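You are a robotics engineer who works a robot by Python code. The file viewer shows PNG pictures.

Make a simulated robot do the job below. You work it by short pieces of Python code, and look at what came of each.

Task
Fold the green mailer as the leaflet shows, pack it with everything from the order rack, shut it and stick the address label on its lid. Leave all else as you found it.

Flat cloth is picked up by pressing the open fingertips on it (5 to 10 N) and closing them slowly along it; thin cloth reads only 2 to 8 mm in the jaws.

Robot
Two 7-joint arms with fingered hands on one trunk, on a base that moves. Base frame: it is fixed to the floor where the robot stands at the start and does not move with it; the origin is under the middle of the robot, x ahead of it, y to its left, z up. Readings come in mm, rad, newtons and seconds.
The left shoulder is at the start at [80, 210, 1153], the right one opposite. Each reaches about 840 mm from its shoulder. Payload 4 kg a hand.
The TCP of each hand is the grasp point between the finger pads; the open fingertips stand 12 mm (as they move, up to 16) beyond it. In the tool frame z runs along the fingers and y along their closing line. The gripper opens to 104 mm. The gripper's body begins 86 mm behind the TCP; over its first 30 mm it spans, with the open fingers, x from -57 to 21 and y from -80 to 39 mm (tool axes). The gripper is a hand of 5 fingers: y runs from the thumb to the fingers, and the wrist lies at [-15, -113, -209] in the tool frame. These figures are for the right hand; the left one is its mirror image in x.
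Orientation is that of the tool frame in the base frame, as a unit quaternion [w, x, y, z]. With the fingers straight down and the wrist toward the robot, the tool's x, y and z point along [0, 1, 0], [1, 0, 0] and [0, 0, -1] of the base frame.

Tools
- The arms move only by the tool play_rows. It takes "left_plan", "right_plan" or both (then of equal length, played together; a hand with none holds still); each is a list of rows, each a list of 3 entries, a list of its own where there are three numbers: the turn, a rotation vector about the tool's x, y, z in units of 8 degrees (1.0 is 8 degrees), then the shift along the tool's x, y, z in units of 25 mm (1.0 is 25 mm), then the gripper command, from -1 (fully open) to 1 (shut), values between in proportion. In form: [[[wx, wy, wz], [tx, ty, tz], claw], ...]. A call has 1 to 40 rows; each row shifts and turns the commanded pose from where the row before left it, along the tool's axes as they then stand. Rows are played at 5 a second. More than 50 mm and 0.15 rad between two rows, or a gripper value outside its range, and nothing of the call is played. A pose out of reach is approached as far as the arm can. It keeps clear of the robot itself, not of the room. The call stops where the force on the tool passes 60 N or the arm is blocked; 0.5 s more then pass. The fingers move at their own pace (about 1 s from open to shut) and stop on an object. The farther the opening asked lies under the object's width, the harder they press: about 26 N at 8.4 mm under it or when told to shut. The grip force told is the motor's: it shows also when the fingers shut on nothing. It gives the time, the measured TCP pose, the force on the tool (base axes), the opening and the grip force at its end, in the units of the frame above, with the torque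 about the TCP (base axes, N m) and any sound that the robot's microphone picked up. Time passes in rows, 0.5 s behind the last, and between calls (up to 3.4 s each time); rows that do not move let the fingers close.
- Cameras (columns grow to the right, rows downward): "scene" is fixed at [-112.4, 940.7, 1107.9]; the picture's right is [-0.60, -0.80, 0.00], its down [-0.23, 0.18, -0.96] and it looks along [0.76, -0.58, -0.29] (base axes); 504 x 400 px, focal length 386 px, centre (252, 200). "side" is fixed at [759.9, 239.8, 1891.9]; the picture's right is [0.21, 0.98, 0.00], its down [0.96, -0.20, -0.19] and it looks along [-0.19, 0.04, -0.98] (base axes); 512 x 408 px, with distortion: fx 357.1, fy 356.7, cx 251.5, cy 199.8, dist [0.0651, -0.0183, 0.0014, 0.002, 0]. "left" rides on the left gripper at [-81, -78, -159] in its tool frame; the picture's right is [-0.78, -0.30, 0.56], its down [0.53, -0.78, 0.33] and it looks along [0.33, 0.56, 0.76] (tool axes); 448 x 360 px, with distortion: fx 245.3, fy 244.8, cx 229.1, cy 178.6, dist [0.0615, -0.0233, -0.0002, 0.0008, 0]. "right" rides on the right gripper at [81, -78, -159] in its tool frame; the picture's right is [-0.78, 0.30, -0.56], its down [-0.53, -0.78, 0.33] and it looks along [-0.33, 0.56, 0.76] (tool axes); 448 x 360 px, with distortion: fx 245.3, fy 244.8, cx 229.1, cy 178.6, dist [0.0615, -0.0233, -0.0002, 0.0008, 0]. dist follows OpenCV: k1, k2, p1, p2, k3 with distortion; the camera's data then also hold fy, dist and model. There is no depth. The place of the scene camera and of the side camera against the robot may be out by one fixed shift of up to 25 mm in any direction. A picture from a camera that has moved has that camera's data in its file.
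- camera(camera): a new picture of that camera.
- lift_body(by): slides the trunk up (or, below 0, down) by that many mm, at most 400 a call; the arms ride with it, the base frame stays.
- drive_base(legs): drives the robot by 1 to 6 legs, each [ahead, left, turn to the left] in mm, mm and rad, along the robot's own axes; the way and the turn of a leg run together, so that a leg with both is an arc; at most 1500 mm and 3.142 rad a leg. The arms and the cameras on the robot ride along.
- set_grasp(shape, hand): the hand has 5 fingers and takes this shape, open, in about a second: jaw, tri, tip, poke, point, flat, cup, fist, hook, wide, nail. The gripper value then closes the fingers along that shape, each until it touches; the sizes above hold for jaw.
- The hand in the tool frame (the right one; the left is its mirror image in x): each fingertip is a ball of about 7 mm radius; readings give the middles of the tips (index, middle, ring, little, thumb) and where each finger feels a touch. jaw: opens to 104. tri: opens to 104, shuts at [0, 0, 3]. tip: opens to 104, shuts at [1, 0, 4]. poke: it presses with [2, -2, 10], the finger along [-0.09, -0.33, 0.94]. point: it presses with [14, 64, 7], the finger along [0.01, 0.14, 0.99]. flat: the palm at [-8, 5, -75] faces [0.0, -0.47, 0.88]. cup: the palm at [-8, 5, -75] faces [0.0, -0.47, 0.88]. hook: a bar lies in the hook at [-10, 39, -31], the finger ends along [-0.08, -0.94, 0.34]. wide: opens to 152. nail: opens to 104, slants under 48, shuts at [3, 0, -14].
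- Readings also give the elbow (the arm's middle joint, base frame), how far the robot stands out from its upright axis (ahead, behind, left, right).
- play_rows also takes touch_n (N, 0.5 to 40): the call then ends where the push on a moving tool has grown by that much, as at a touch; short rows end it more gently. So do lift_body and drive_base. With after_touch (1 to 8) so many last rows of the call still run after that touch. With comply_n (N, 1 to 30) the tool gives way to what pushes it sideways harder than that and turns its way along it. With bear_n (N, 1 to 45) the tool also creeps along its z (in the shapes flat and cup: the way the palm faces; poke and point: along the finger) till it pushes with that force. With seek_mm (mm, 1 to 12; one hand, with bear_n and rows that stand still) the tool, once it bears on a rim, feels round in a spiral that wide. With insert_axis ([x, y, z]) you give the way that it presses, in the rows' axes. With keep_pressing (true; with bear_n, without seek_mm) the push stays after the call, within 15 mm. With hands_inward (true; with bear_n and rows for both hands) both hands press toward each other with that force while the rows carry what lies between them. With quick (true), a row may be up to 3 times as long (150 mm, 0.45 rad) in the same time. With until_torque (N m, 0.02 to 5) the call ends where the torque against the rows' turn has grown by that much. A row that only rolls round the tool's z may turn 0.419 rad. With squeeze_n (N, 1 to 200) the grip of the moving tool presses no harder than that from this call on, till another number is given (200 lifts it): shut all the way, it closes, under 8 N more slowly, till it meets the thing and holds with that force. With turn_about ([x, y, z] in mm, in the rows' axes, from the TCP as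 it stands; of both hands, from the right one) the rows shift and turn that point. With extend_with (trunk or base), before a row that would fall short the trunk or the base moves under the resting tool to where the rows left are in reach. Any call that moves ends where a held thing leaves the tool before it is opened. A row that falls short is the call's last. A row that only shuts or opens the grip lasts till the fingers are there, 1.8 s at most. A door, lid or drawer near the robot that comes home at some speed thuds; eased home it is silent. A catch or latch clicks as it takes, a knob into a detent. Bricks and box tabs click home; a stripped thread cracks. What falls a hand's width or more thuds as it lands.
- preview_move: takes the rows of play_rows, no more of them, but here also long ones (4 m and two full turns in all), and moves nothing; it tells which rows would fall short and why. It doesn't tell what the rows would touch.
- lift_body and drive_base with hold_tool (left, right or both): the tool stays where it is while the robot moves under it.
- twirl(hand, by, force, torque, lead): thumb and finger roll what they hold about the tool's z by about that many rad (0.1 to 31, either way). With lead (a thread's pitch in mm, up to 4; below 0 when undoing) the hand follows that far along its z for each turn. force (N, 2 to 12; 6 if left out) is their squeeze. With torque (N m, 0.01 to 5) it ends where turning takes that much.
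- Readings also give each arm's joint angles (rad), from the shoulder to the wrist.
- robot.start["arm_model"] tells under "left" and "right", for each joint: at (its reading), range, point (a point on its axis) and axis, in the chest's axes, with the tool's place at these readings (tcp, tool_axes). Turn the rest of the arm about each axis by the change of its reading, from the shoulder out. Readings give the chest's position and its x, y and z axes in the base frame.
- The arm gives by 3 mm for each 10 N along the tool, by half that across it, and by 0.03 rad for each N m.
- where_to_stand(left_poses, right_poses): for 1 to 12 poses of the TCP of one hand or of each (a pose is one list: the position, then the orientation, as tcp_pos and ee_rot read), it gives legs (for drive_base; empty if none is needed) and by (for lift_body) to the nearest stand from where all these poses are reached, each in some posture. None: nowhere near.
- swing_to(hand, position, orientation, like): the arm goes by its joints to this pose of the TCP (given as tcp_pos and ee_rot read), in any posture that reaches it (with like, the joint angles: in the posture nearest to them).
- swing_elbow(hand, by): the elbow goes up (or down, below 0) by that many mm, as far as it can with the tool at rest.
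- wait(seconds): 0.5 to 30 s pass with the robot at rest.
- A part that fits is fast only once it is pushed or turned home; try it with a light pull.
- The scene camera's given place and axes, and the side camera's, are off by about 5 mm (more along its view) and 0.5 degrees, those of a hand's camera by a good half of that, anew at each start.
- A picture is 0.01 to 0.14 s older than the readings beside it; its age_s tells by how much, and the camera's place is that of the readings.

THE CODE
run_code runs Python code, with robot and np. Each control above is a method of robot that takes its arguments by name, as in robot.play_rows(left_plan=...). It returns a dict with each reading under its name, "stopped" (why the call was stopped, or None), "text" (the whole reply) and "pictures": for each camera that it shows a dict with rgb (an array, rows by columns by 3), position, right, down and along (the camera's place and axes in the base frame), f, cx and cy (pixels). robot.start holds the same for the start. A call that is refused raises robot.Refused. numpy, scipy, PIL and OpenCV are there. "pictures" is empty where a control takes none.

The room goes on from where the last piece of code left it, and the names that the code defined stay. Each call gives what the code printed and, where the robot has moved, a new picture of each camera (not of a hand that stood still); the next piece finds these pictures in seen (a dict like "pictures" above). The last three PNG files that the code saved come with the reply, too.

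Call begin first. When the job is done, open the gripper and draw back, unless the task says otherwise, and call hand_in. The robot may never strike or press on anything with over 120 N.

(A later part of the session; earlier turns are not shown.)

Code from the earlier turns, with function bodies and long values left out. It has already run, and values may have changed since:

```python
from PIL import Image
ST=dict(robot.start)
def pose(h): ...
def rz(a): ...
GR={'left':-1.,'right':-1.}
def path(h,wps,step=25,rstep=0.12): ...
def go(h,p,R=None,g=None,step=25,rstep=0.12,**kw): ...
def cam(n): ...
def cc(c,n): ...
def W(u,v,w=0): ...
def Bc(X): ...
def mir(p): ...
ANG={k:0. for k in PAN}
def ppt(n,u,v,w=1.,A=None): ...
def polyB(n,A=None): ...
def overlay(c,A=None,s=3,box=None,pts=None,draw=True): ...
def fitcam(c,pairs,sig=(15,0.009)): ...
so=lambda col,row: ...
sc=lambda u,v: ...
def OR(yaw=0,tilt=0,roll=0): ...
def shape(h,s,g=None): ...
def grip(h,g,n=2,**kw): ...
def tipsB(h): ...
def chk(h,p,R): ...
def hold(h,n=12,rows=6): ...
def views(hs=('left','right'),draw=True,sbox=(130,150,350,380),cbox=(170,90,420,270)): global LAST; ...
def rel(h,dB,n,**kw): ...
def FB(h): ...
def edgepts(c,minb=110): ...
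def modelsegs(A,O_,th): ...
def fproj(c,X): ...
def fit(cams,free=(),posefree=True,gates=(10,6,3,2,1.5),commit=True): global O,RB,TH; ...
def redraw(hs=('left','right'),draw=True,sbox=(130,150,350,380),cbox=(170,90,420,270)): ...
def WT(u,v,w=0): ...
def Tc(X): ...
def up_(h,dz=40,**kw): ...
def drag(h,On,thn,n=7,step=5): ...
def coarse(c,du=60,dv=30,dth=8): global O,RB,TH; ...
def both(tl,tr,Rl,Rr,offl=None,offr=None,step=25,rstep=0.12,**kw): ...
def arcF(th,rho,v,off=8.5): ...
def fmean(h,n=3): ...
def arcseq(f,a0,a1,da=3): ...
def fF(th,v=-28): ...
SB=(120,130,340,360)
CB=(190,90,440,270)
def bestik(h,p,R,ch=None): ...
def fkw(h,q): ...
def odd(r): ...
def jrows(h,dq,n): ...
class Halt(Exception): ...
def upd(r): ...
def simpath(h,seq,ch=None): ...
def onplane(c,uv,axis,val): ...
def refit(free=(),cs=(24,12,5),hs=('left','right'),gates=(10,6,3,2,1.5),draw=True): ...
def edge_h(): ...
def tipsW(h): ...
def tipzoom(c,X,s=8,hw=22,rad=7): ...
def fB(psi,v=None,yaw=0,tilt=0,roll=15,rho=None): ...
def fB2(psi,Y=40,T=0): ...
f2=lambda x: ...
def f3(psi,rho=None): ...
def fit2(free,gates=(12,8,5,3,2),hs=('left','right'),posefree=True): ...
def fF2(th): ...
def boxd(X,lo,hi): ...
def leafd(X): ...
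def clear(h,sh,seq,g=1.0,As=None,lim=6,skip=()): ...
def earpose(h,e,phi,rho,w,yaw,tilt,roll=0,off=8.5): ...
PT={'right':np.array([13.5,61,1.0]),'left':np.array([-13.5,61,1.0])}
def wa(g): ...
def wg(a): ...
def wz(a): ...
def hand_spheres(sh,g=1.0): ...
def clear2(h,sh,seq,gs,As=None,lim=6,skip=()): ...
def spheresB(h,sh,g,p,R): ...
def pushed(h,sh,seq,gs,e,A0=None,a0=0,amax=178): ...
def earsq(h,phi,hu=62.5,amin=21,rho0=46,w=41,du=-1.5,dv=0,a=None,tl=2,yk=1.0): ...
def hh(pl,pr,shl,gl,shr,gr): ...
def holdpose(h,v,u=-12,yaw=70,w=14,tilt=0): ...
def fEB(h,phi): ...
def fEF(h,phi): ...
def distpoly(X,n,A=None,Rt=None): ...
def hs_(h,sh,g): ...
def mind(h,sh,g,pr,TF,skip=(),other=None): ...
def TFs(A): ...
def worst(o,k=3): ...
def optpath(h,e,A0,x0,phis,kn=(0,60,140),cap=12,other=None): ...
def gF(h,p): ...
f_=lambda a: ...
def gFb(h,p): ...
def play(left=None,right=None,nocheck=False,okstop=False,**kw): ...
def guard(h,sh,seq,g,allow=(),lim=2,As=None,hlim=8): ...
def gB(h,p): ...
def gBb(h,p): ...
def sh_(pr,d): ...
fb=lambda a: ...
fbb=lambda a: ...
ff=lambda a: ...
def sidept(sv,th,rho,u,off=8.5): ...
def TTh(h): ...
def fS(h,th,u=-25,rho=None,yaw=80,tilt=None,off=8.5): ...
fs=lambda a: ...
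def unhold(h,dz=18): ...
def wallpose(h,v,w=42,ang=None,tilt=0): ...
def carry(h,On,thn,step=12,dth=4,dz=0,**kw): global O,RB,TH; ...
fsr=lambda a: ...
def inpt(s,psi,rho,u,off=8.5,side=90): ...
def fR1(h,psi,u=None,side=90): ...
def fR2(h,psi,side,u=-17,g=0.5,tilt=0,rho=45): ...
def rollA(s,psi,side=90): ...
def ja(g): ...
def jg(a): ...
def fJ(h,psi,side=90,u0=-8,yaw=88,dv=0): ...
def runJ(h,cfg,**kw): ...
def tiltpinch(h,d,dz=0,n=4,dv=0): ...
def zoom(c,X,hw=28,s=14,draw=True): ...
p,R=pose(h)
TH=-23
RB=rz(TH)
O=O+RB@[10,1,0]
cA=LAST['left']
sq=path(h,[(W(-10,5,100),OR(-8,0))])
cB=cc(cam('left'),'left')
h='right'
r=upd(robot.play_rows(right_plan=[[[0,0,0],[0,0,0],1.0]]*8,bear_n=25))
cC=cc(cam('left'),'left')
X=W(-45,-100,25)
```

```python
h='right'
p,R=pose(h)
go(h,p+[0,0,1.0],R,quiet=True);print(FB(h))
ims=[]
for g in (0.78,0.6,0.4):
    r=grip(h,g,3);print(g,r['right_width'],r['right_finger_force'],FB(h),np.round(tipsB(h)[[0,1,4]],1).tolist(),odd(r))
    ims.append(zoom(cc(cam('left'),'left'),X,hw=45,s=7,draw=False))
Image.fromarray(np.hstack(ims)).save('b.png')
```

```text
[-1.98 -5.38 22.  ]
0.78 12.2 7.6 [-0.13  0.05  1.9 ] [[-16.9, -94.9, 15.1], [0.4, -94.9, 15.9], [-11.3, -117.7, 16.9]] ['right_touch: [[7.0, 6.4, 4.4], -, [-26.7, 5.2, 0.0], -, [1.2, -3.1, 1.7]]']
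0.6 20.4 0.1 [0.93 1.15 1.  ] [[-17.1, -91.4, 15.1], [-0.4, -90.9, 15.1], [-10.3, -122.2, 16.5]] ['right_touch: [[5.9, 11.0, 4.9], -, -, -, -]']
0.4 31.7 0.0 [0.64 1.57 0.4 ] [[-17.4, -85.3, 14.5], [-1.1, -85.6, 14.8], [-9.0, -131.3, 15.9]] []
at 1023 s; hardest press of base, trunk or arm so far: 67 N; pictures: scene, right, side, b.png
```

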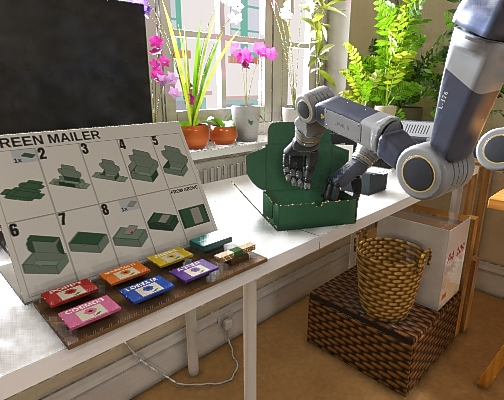

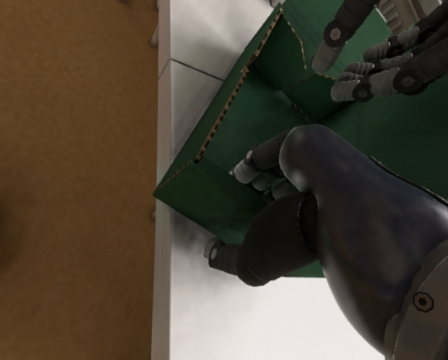

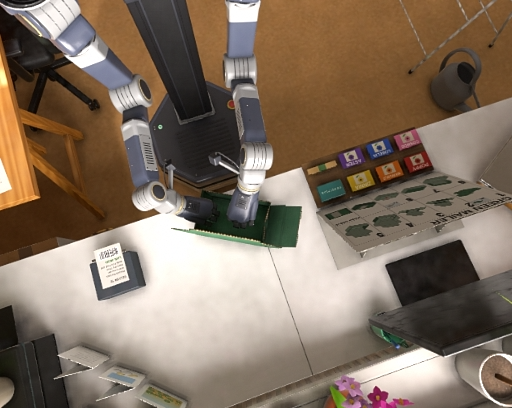

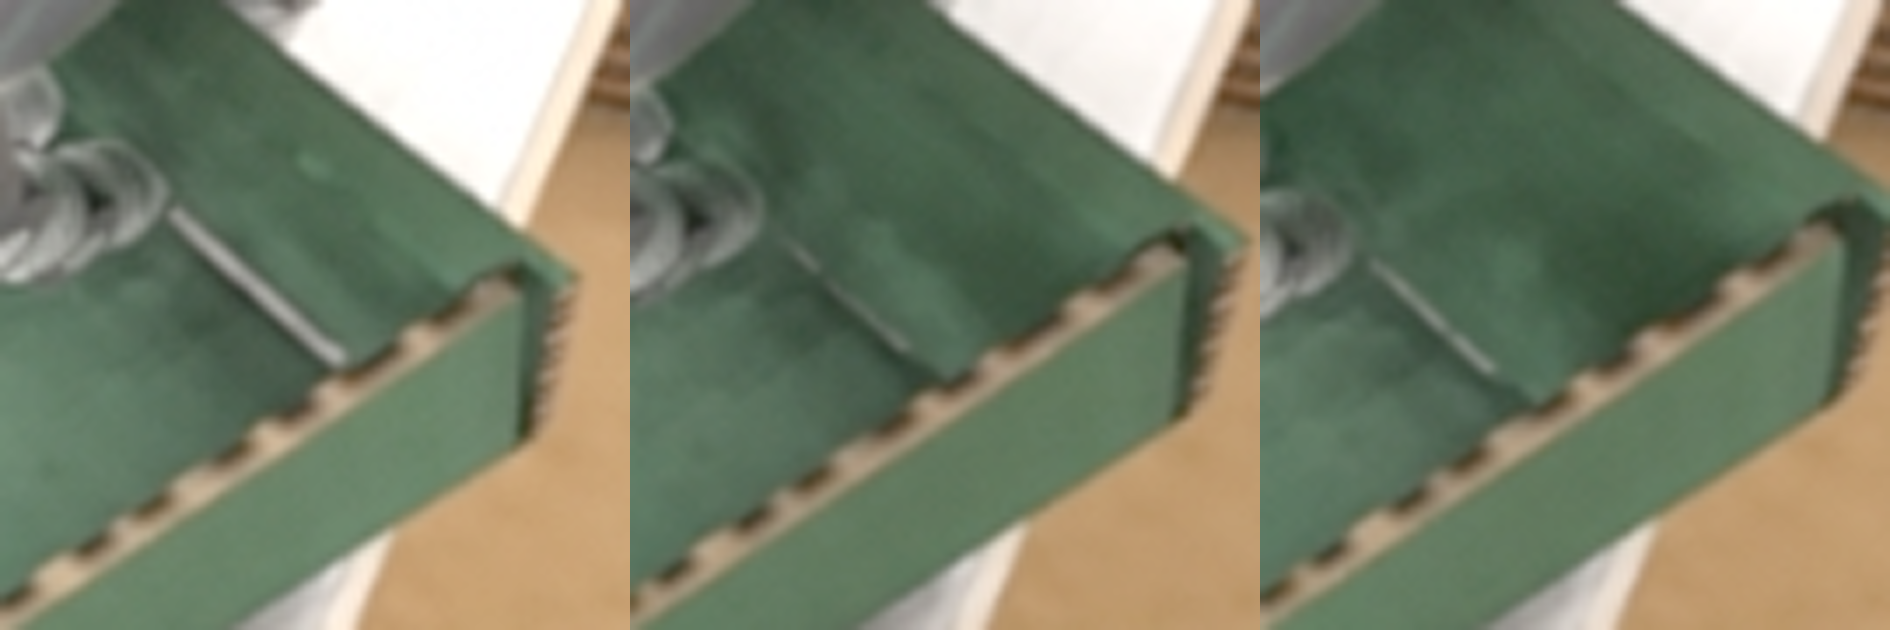

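```python
h='right'
fit2(('back','front'),gates=(8,5,3,2))
r=go(h,W(-30,-103.8,24),OR(92,0),step=5,quiet=True);print(FB(h),odd(r))
for g in (0.55,0.7,0.8):
    r=grip(h,g,2);print(g,r['right_width'],r['right_finger_force'],FB(h),odd(r))
r=grip(h,1,2);print(r['right_width'],r['right_finger_force'],FB(h),odd(r))
sq=path('left',[(W(5,25,110),OR(5,0))])
guard('left','jaw',sq,0.8)
play(left=sq,gl=0.8,quiet=True)
fit2(('back','front'),gates=(8,5,3,2))
X=W(35,-100,30)
Image.fromarray(np.hstack([zoom(LAST['left'],X,hw=55,s=8,draw=d) for d in(False,True)])).save('b.png')
```

```text
fit [591.63 231.87 -22.38] {'back': 86.6, 'front': 91.5} rms 0.88 [480, 551, 940, 55]
T [-75.95  15.44   0.  ] -22.37987058922125
[ 2.98 -0.4   7.3 ] ['right_touch: [[9.1, 22.2, 10.5], -, -, -, -]']
0.55 19.4 0.1 [0.63 0.58 4.9 ] ['right_touch: [[8.7, 9.8, 8.1], [-7.2, 12.9, 10.3], -, -, -]']
0.7 15.6 0.0 [0.18 0.08 7.  ] ['right_touch: [[8.9, 11.8, 9.6], [-6.8, 11.5, 10.9], -, -, -]']
0.8 13.4 11.5 [-0.24 -0.21  4.8 ] ['right_touch: [[8.3, 9.0, 8.5], [-11.1, 6.1, 2.8], [-28.3, 4.7, 0.7], -, [0.2, -3.3, 1.7]]']
8.9 25.8 [-0.21  0.24  5.8 ] ['right_touch: [[5.8, 8.1, 6.8], [-9.6, 6.6, 2.8], [-27.6, 4.9, -0.3], -, [-0.6, -2.1, 1.7]]']
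clear left {}
  hands (68.7, 'tip0', 'palm', 0)
fit [582.95 236.77 -21.96] {'back': 84.7, 'front': 103.9} rms 0.93 [282, 485, 375, 152]
T [-83.98  21.36   0.  ] -21.955266459532712
at 1029 s; hardest press of base, trunk or arm so far: 67 N; pictures: scene, right, left, side, a.png, b.png
```

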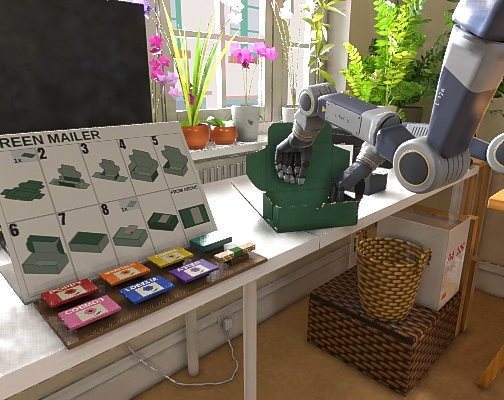

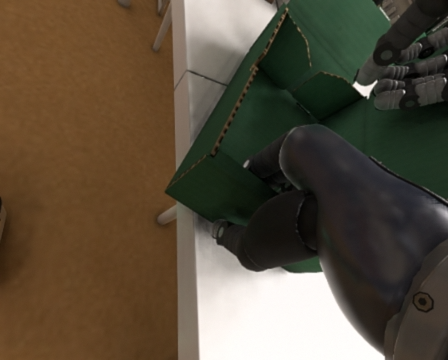

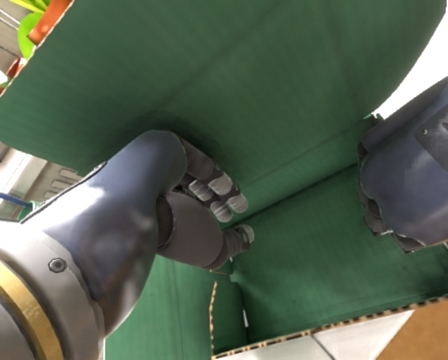

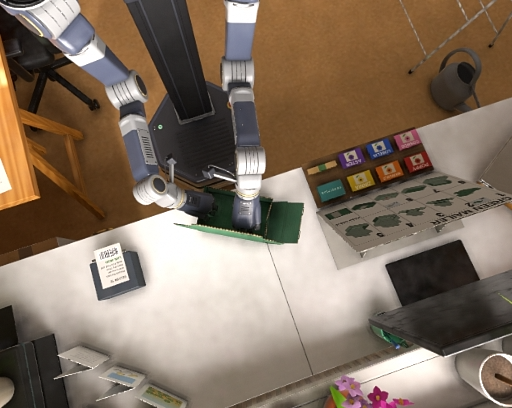

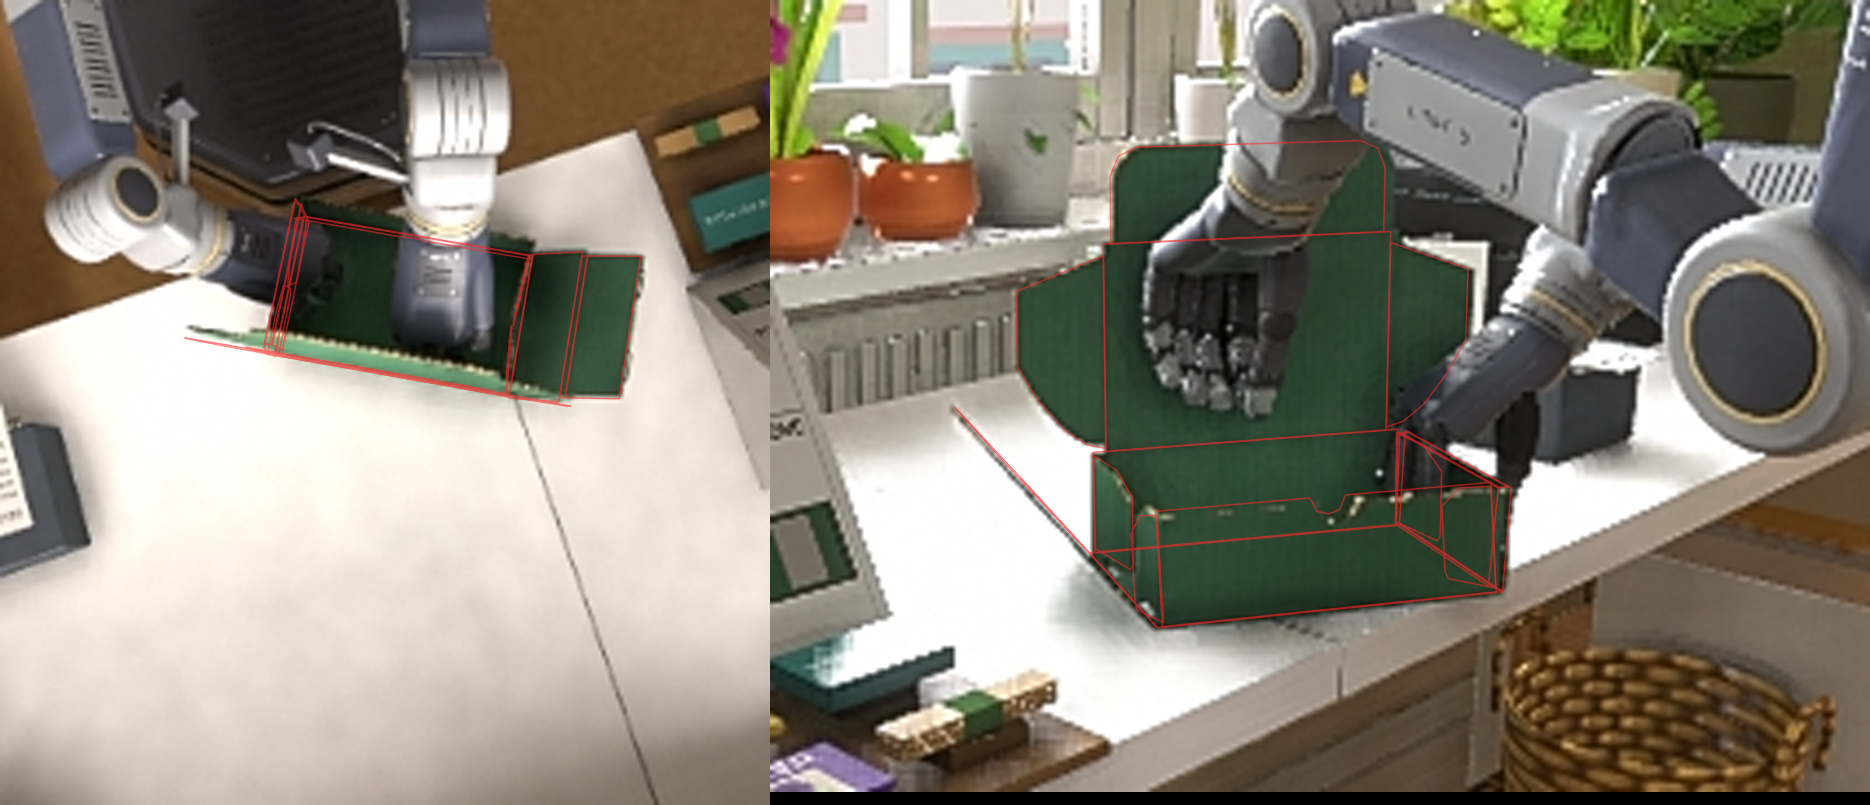

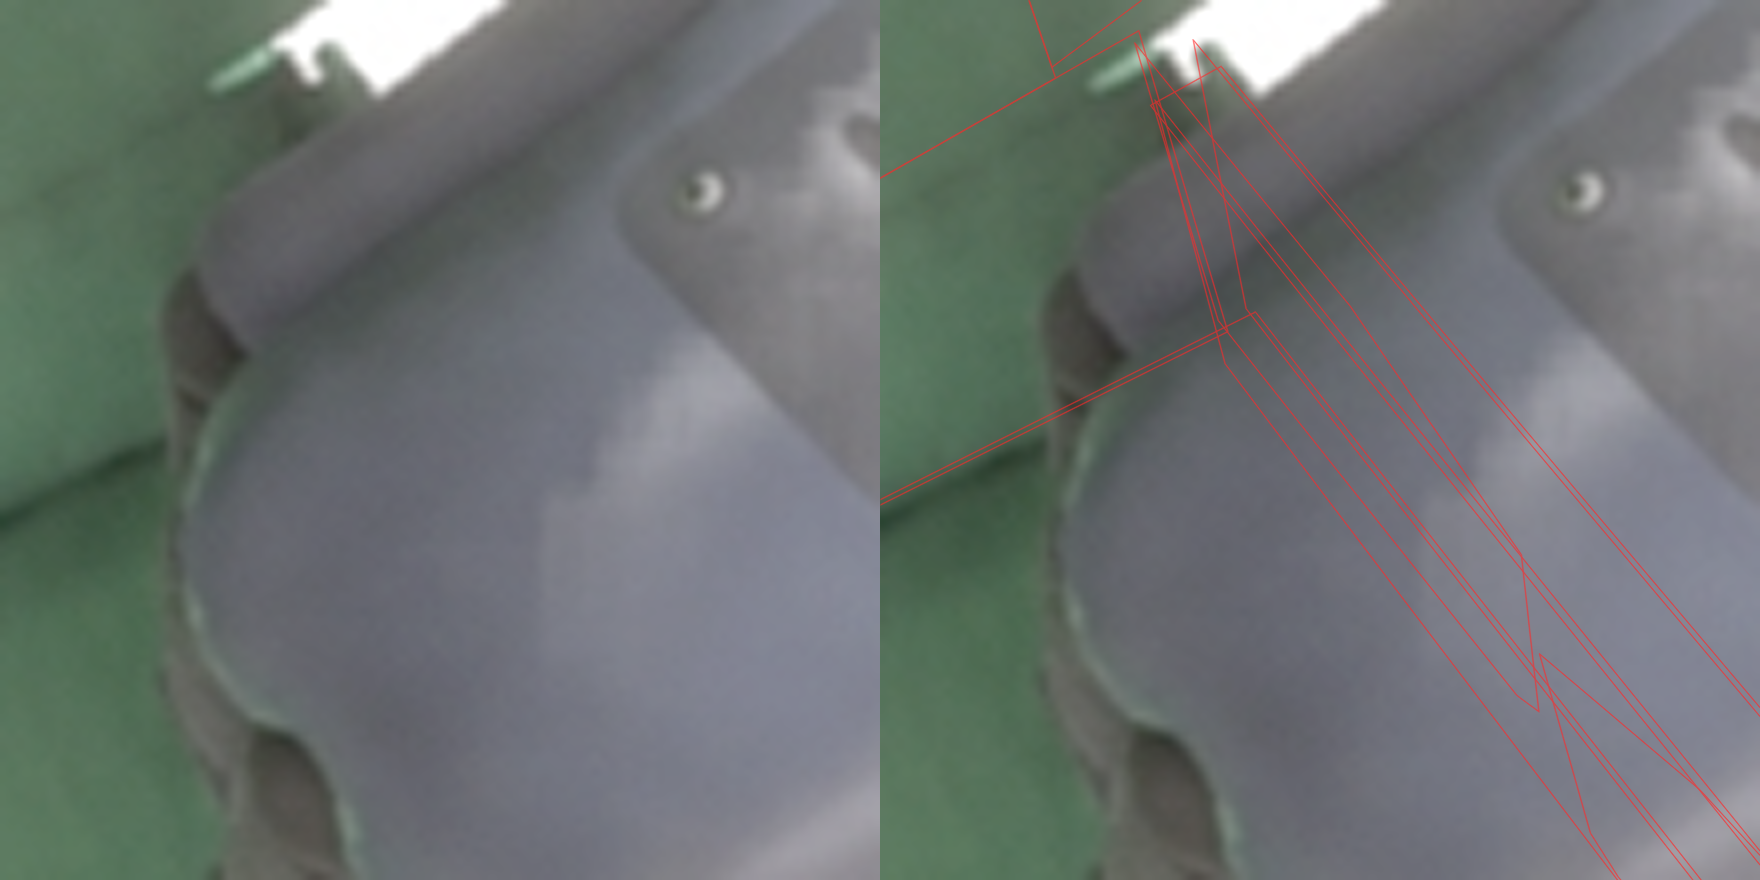

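```python
ANG.update(front=91,back=87)
TH=-21;RB=rz(TH);O=WT(-87,20,0)
refit(('back',),cs=(10,10,4))
print(tipsB('right'),FB('right'),ST['right_torque'],ST['chest position'])
print(ST.get('right_touch'))
```

```text
fit [581.88 236.08 -22.18] {'back': 87.6} rms 0.68 [465, 390, 643, 93]
T [-85.12  20.81   0.  ] -22.181674720631605
[[ -25.29  -94.21   11.5 ]
 [  -9.95  -95.07   12.5 ]
 [   6.34  -94.39   13.7 ]
 [  22.42  -93.72   27.5 ]
 [ -21.03 -112.87   12.4 ]] [-0.4 -0.6  5.9] [0.1, 0.07, 0.11] [54.5, 152.6, 1237.3]
[[5.8, 7.4, 4.8], [-9.9, 4.6, 2.6], [-27.1, 5.0, 0.0], None, [0.3, -2.7, 1.8]]
at 1029 s; hardest press of base, trunk or arm so far: 67 N; pictures: a.png, b.png
```

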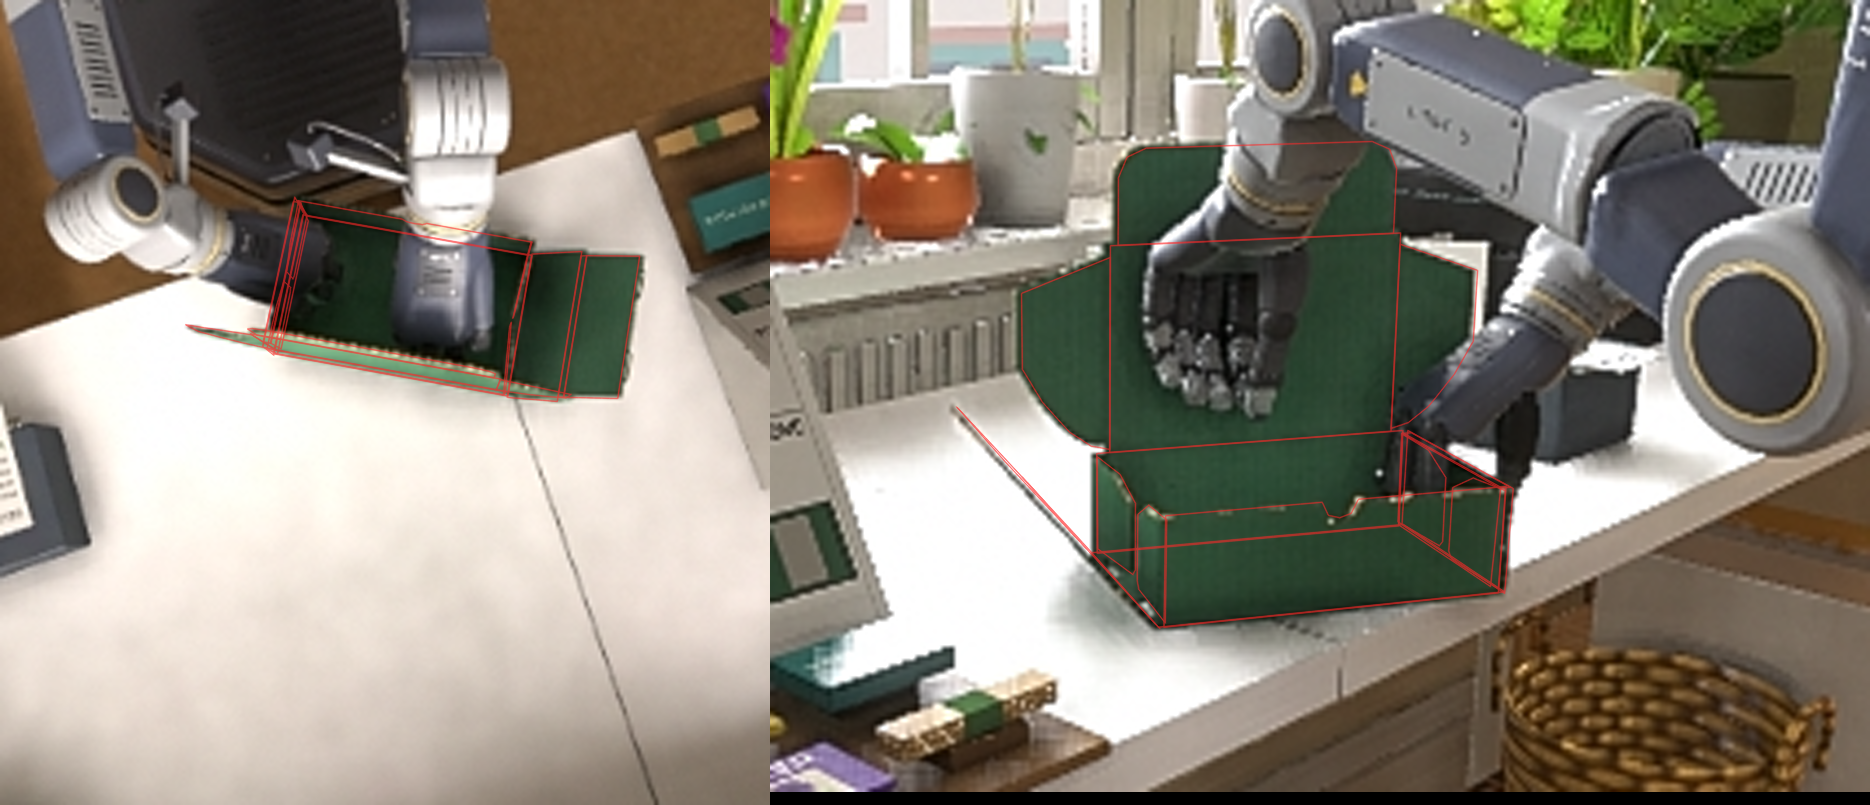

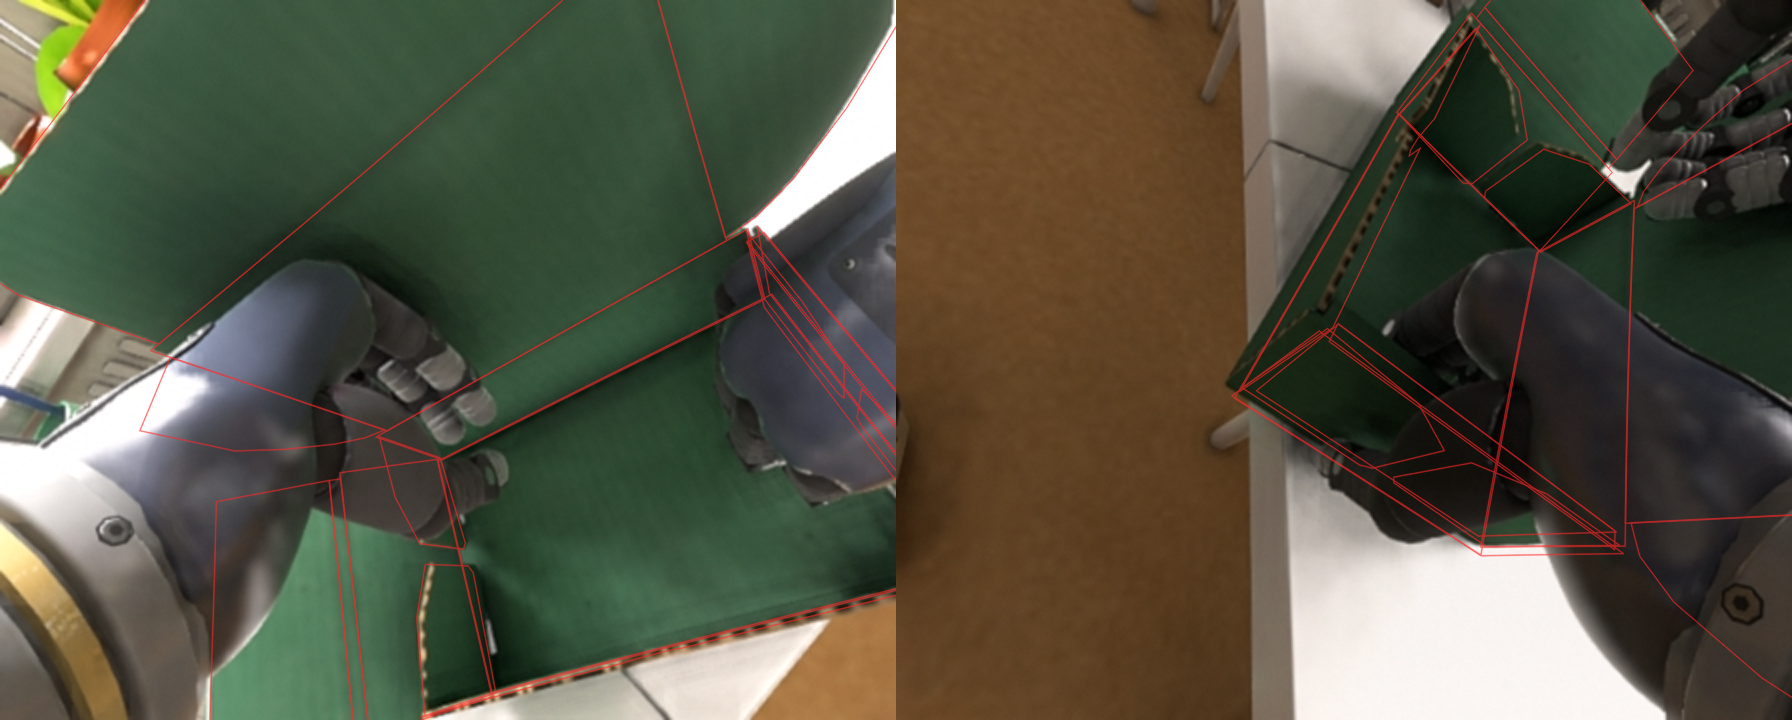

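```python
h='left'
p,R=pose(h)
go(h,p+RB@[-90,30,50],R,quiet=True)
shape(h,'jaw');shape(h,'point')
p,R=pose('right');go('right',p+[0,0,1.5],R,quiet=True);print(FB('right'))
carry('right',WT(-62,25,0),-8,quiet=True);print(FB('right'),tipsB('right'))
refit(('back',),cs=(10,10,4))
def toppose(u,v,w,yaw=-25,tilt=15):
    R=OR(yaw,tilt);return (W(u,v,w)-R@PT['left'],R)
p1,R1=toppose(-53,-102,86)
sq=path(h,[(p1+[0,0,25],R1),(p1,R1),(p1-[0,0,10],R1)])
guard(h,'point',sq,1,allow=('rollR','inR','sideR','front'),hlim=3);print(simpath(h,sq))
```

```text
[ 0.19 -1.    3.1 ]
[0.16 0.32 3.8 ] [[ -25.11  -93.23   12.82]
 [  -8.85  -94.65   13.46]
 [   7.71  -95.15   15.6 ]
 [  23.07  -93.17   27.75]
 [ -20.72 -112.58   13.03]]
fit [608.47 244.62 -11.5 ] {'back': 87.1} rms 0.66 [496, 518, 402, 120]
T [-57.69  26.04   0.  ] -11.50425408440223
clear left {('tip0', 'sideR'): (4.1, 7), ('tip0', 'rollR'): (2.6, 7), ('tip0', 'inR'): (3.6, 7)}
  hands (8.5, 'tip0', 'palm', 5)
(np.float64(-0.7962529751027567), np.float64(0.6405187320796255), np.float64(0.19076062803353835), array([-0.56, -0.02,  0.22,  1.62,  0.46, -0.8 , -0.6 ]))
at 1035 s; hardest press of base, trunk or arm so far: 67 N; pictures: scene, right, left, side, a.png, b.png
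```

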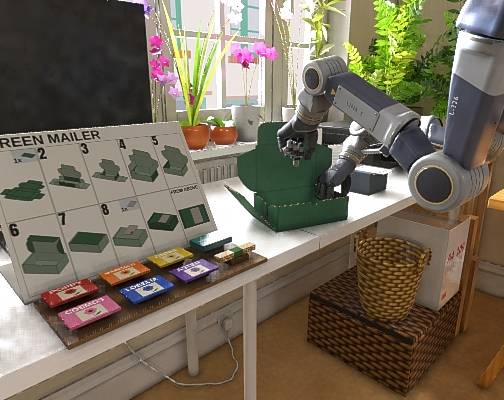

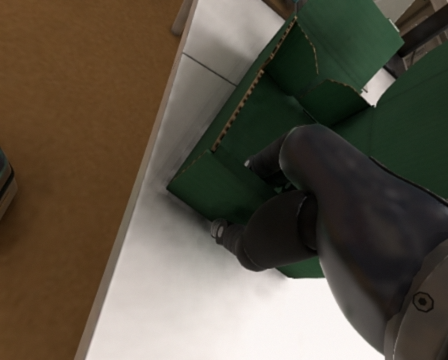

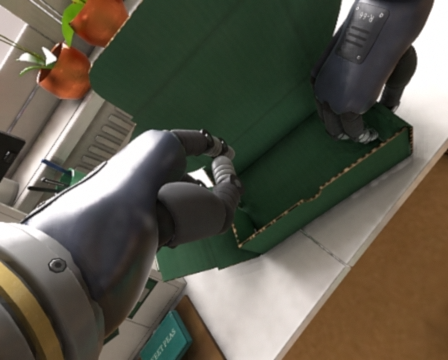

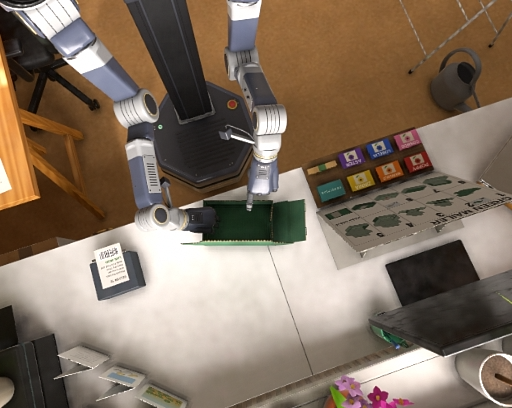

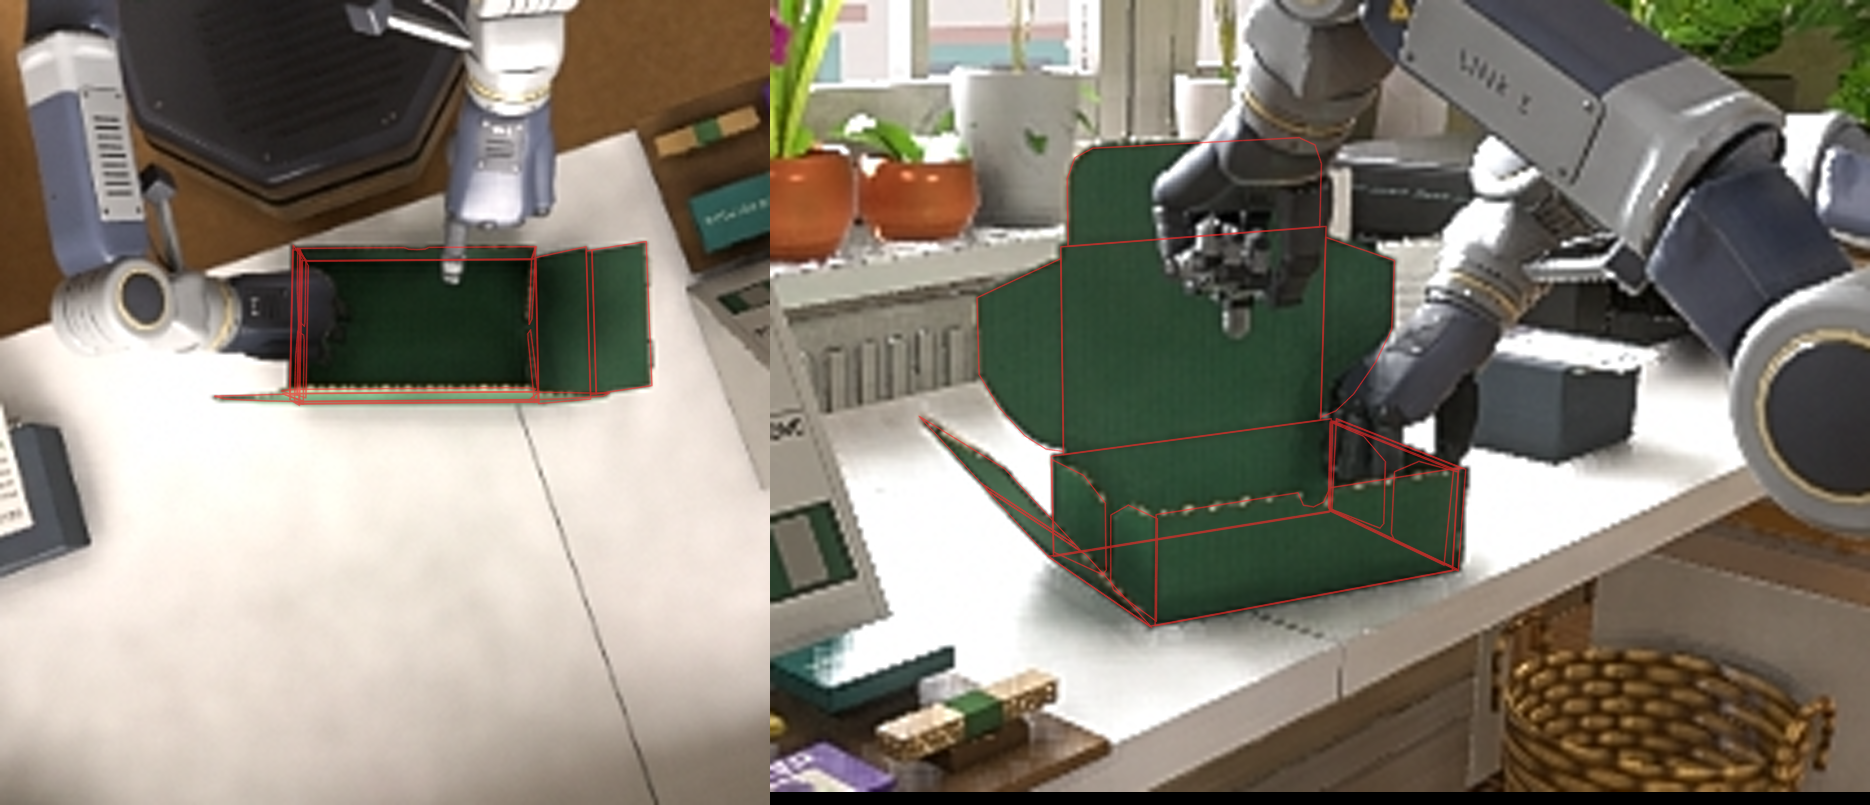

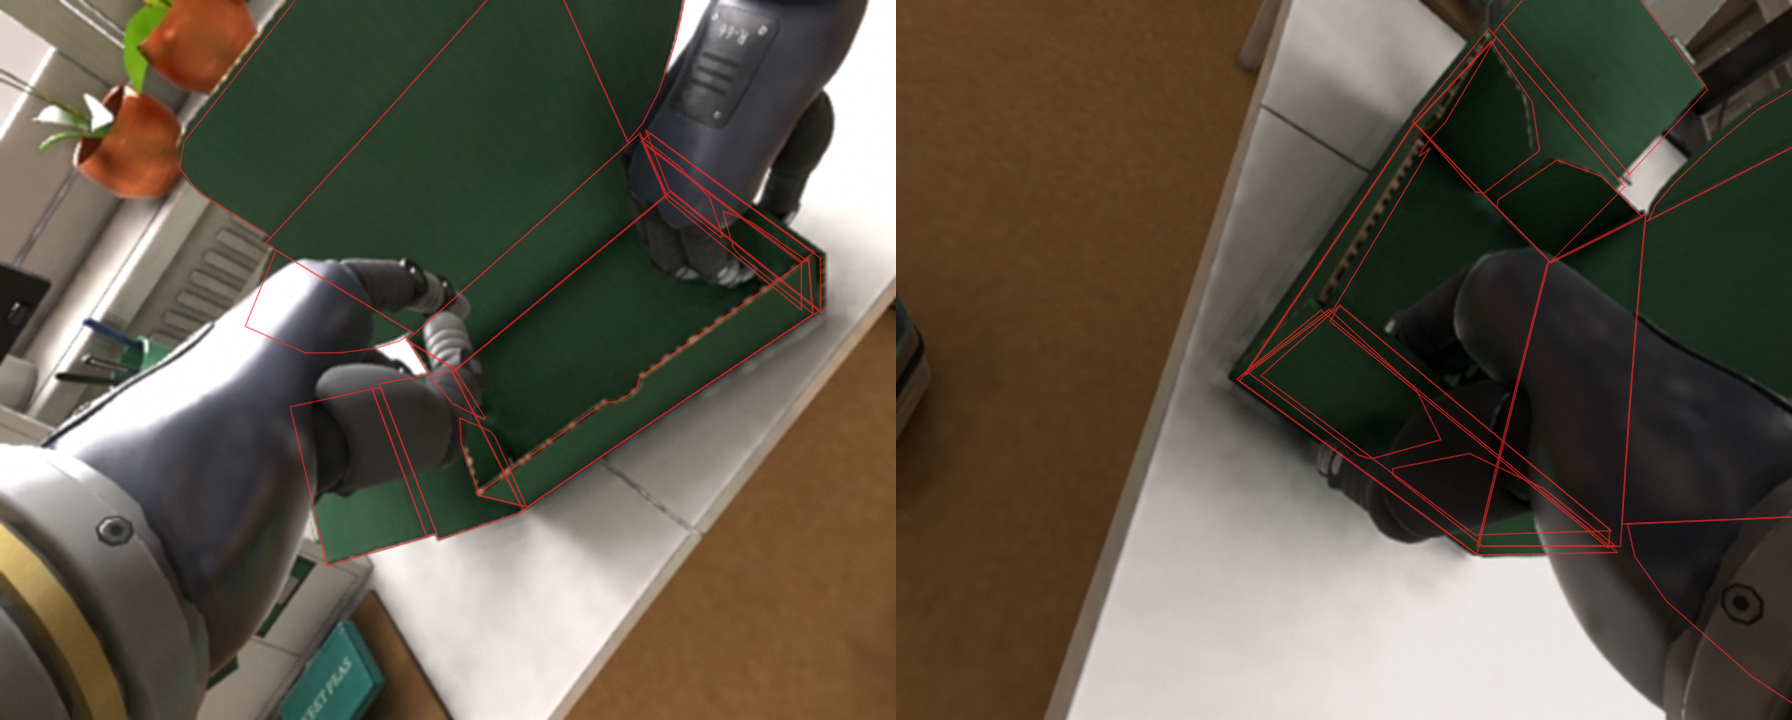

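```python
h='left'
p1,R1=toppose(-53,-100.5,86)
sq=path(h,[(p1+[0,0,25],R1),(p1,R1)])
guard(h,'point',sq,1,hlim=3)
play(left=sq,quiet=True)
r=rel(h,[0,0,-16],10,touch_n=2.5);print(r['stopped'],tipsB(h)[0],FB(h),odd(r))
cA=cc(cam('right'),'right')
if r['stopped']:
    r=upd(robot.play_rows(left_plan=[[[0,0,0],[0,0,0],GR[h]]]*10,bear_n=28));print(r['stopped'],tipsB(h)[0],FB(h),FB('right'),odd(r))
cB=cc(cam('right'),'right');cL=cc(cam('left'),'left')
X=W(-53,-102,65)
Image.fromarray(np.hstack([zoom(c,X,hw=45,s=7,draw=False) for c in(cA,cB,cL)])).save('b.png')
```

```text
clear left {}
  hands (8.6, 'tip0', 'palm', 5)
stopped in row 10 (left hand): the force on the tool changed by as much as was asked; the commanded pose now lies on the row's line, as far along as the tool got [-50.84 -97.14  74.94] [-0.12  0.08  0.2 ] ['left_touch: [[-16.5, 67.3, 4.5], -, -, -, -]', 'right_touch: [[5.7, 7.1, 4.5], [-10.1, 5.3, 3.6], [-27.5, 3.9, -0.2], -, [0.0, -2.4, 0.5]]', "stopped in row 10 (left hand): the force on the tool changed by as much as was asked; the commanded pose now lies on the row's line, as far along as the tool got"]
None [ -34.81 -106.75   73.19] [-8.28  2.6  21.7 ] [ 4.19 -2.52 -2.1 ] ['left_touch: [[-15.5, 74.8, 0.3], -, -, -, -]', 'right_touch: [[5.1, 6.6, 4.6], [-10.7, 4.8, 3.3], [-27.8, 3.0, 1.5], -, [-0.2, -4.0, 1.5]]']
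at 1042 s; hardest press of base, trunk or arm so far: 67 N; pictures: scene, left, side, b.png
```

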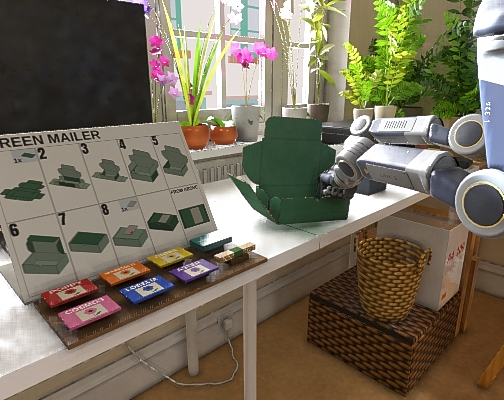

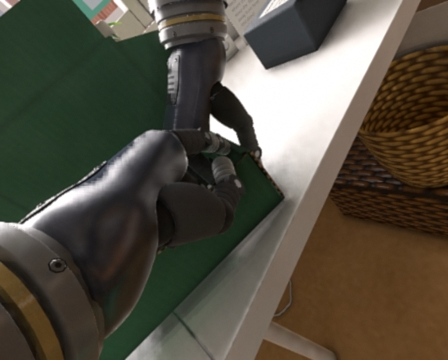

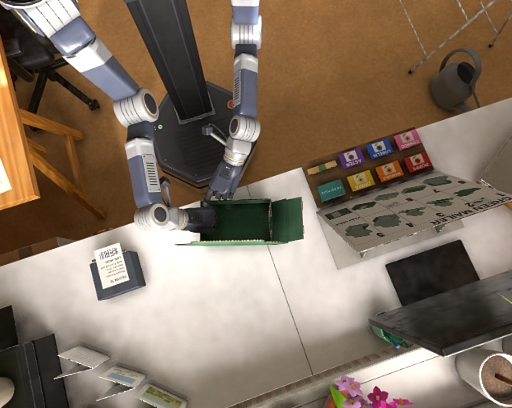

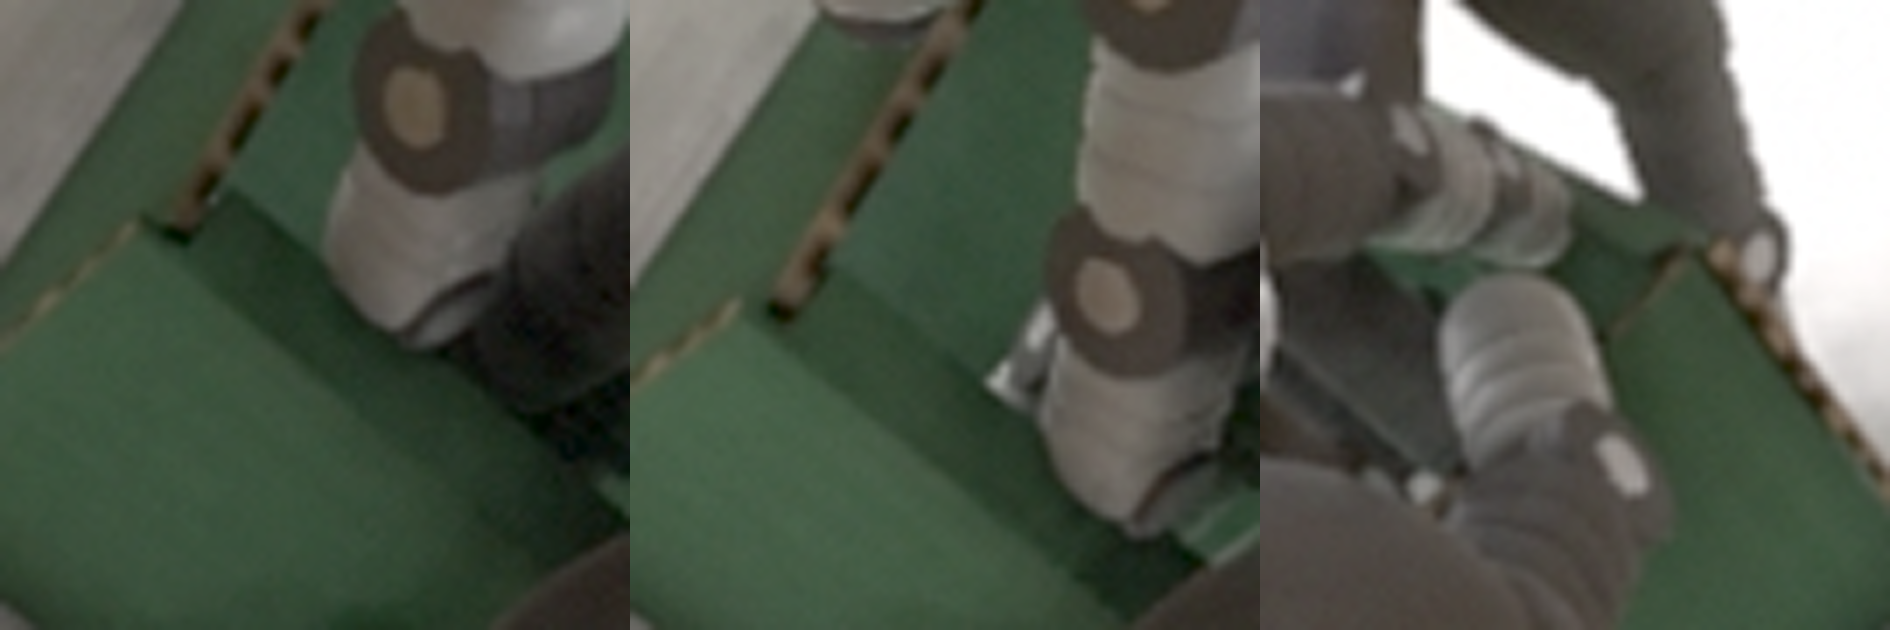

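```python
h='left'
r=rel(h,[-12,7,8],4);print(r['stopped'],tipsB(h)[0],FB(h),odd(r))
r=rel(h,[-10,8,25],3);print(r['stopped'],tipsB(h)[0],FB(h),FB('right'),odd(r))
p,R=pose(h)
go(h,W(-90,-20,130),OR(-15,10),quiet=True);print(Bc(pose(h)[0]))
refit(('back',),cs=(10,10,4));print(tipsB('right'))
```

```text
None [-45.4  -98.44  75.13] [ 7.4  -2.27 15.9 ] ['left_touch: [[-16.0, 69.7, 4.0], -, -, -, -]', 'right_touch: [[7.9, 6.7, 3.2], [-10.6, 5.2, 2.8], [-27.9, 3.4, -0.9], -, [-0.8, -2.6, 2.5]]']
None [-70.95 -85.8   77.79] [-0.19 -0.55 -0.4 ] [ 0.26 -0.25 -0.9 ] ['right_touch: [[7.5, 7.2, 3.1], [-10.4, 5.7, 3.1], [-27.4, 3.9, -0.5], -, [-0.5, -2.8, 2.5]]']
[-86.59 -19.68 131.4 ]
fit [606.05 243.    -9.66] {'back': 87.4} rms 0.71 [461, 491, 308, 70]
T [-60.28  24.73   0.  ] -9.66204452414526
[[ -28.14  -93.87   11.5 ]
 [  -9.25  -93.09   11.69]
 [   7.68  -92.72   14.8 ]
 [  23.12  -91.7    27.01]
 [ -19.38 -111.96   13.04]]
at 1046 s; hardest press of base, trunk or arm so far: 67 N; pictures: scene, left, side, a.png, b.png
```

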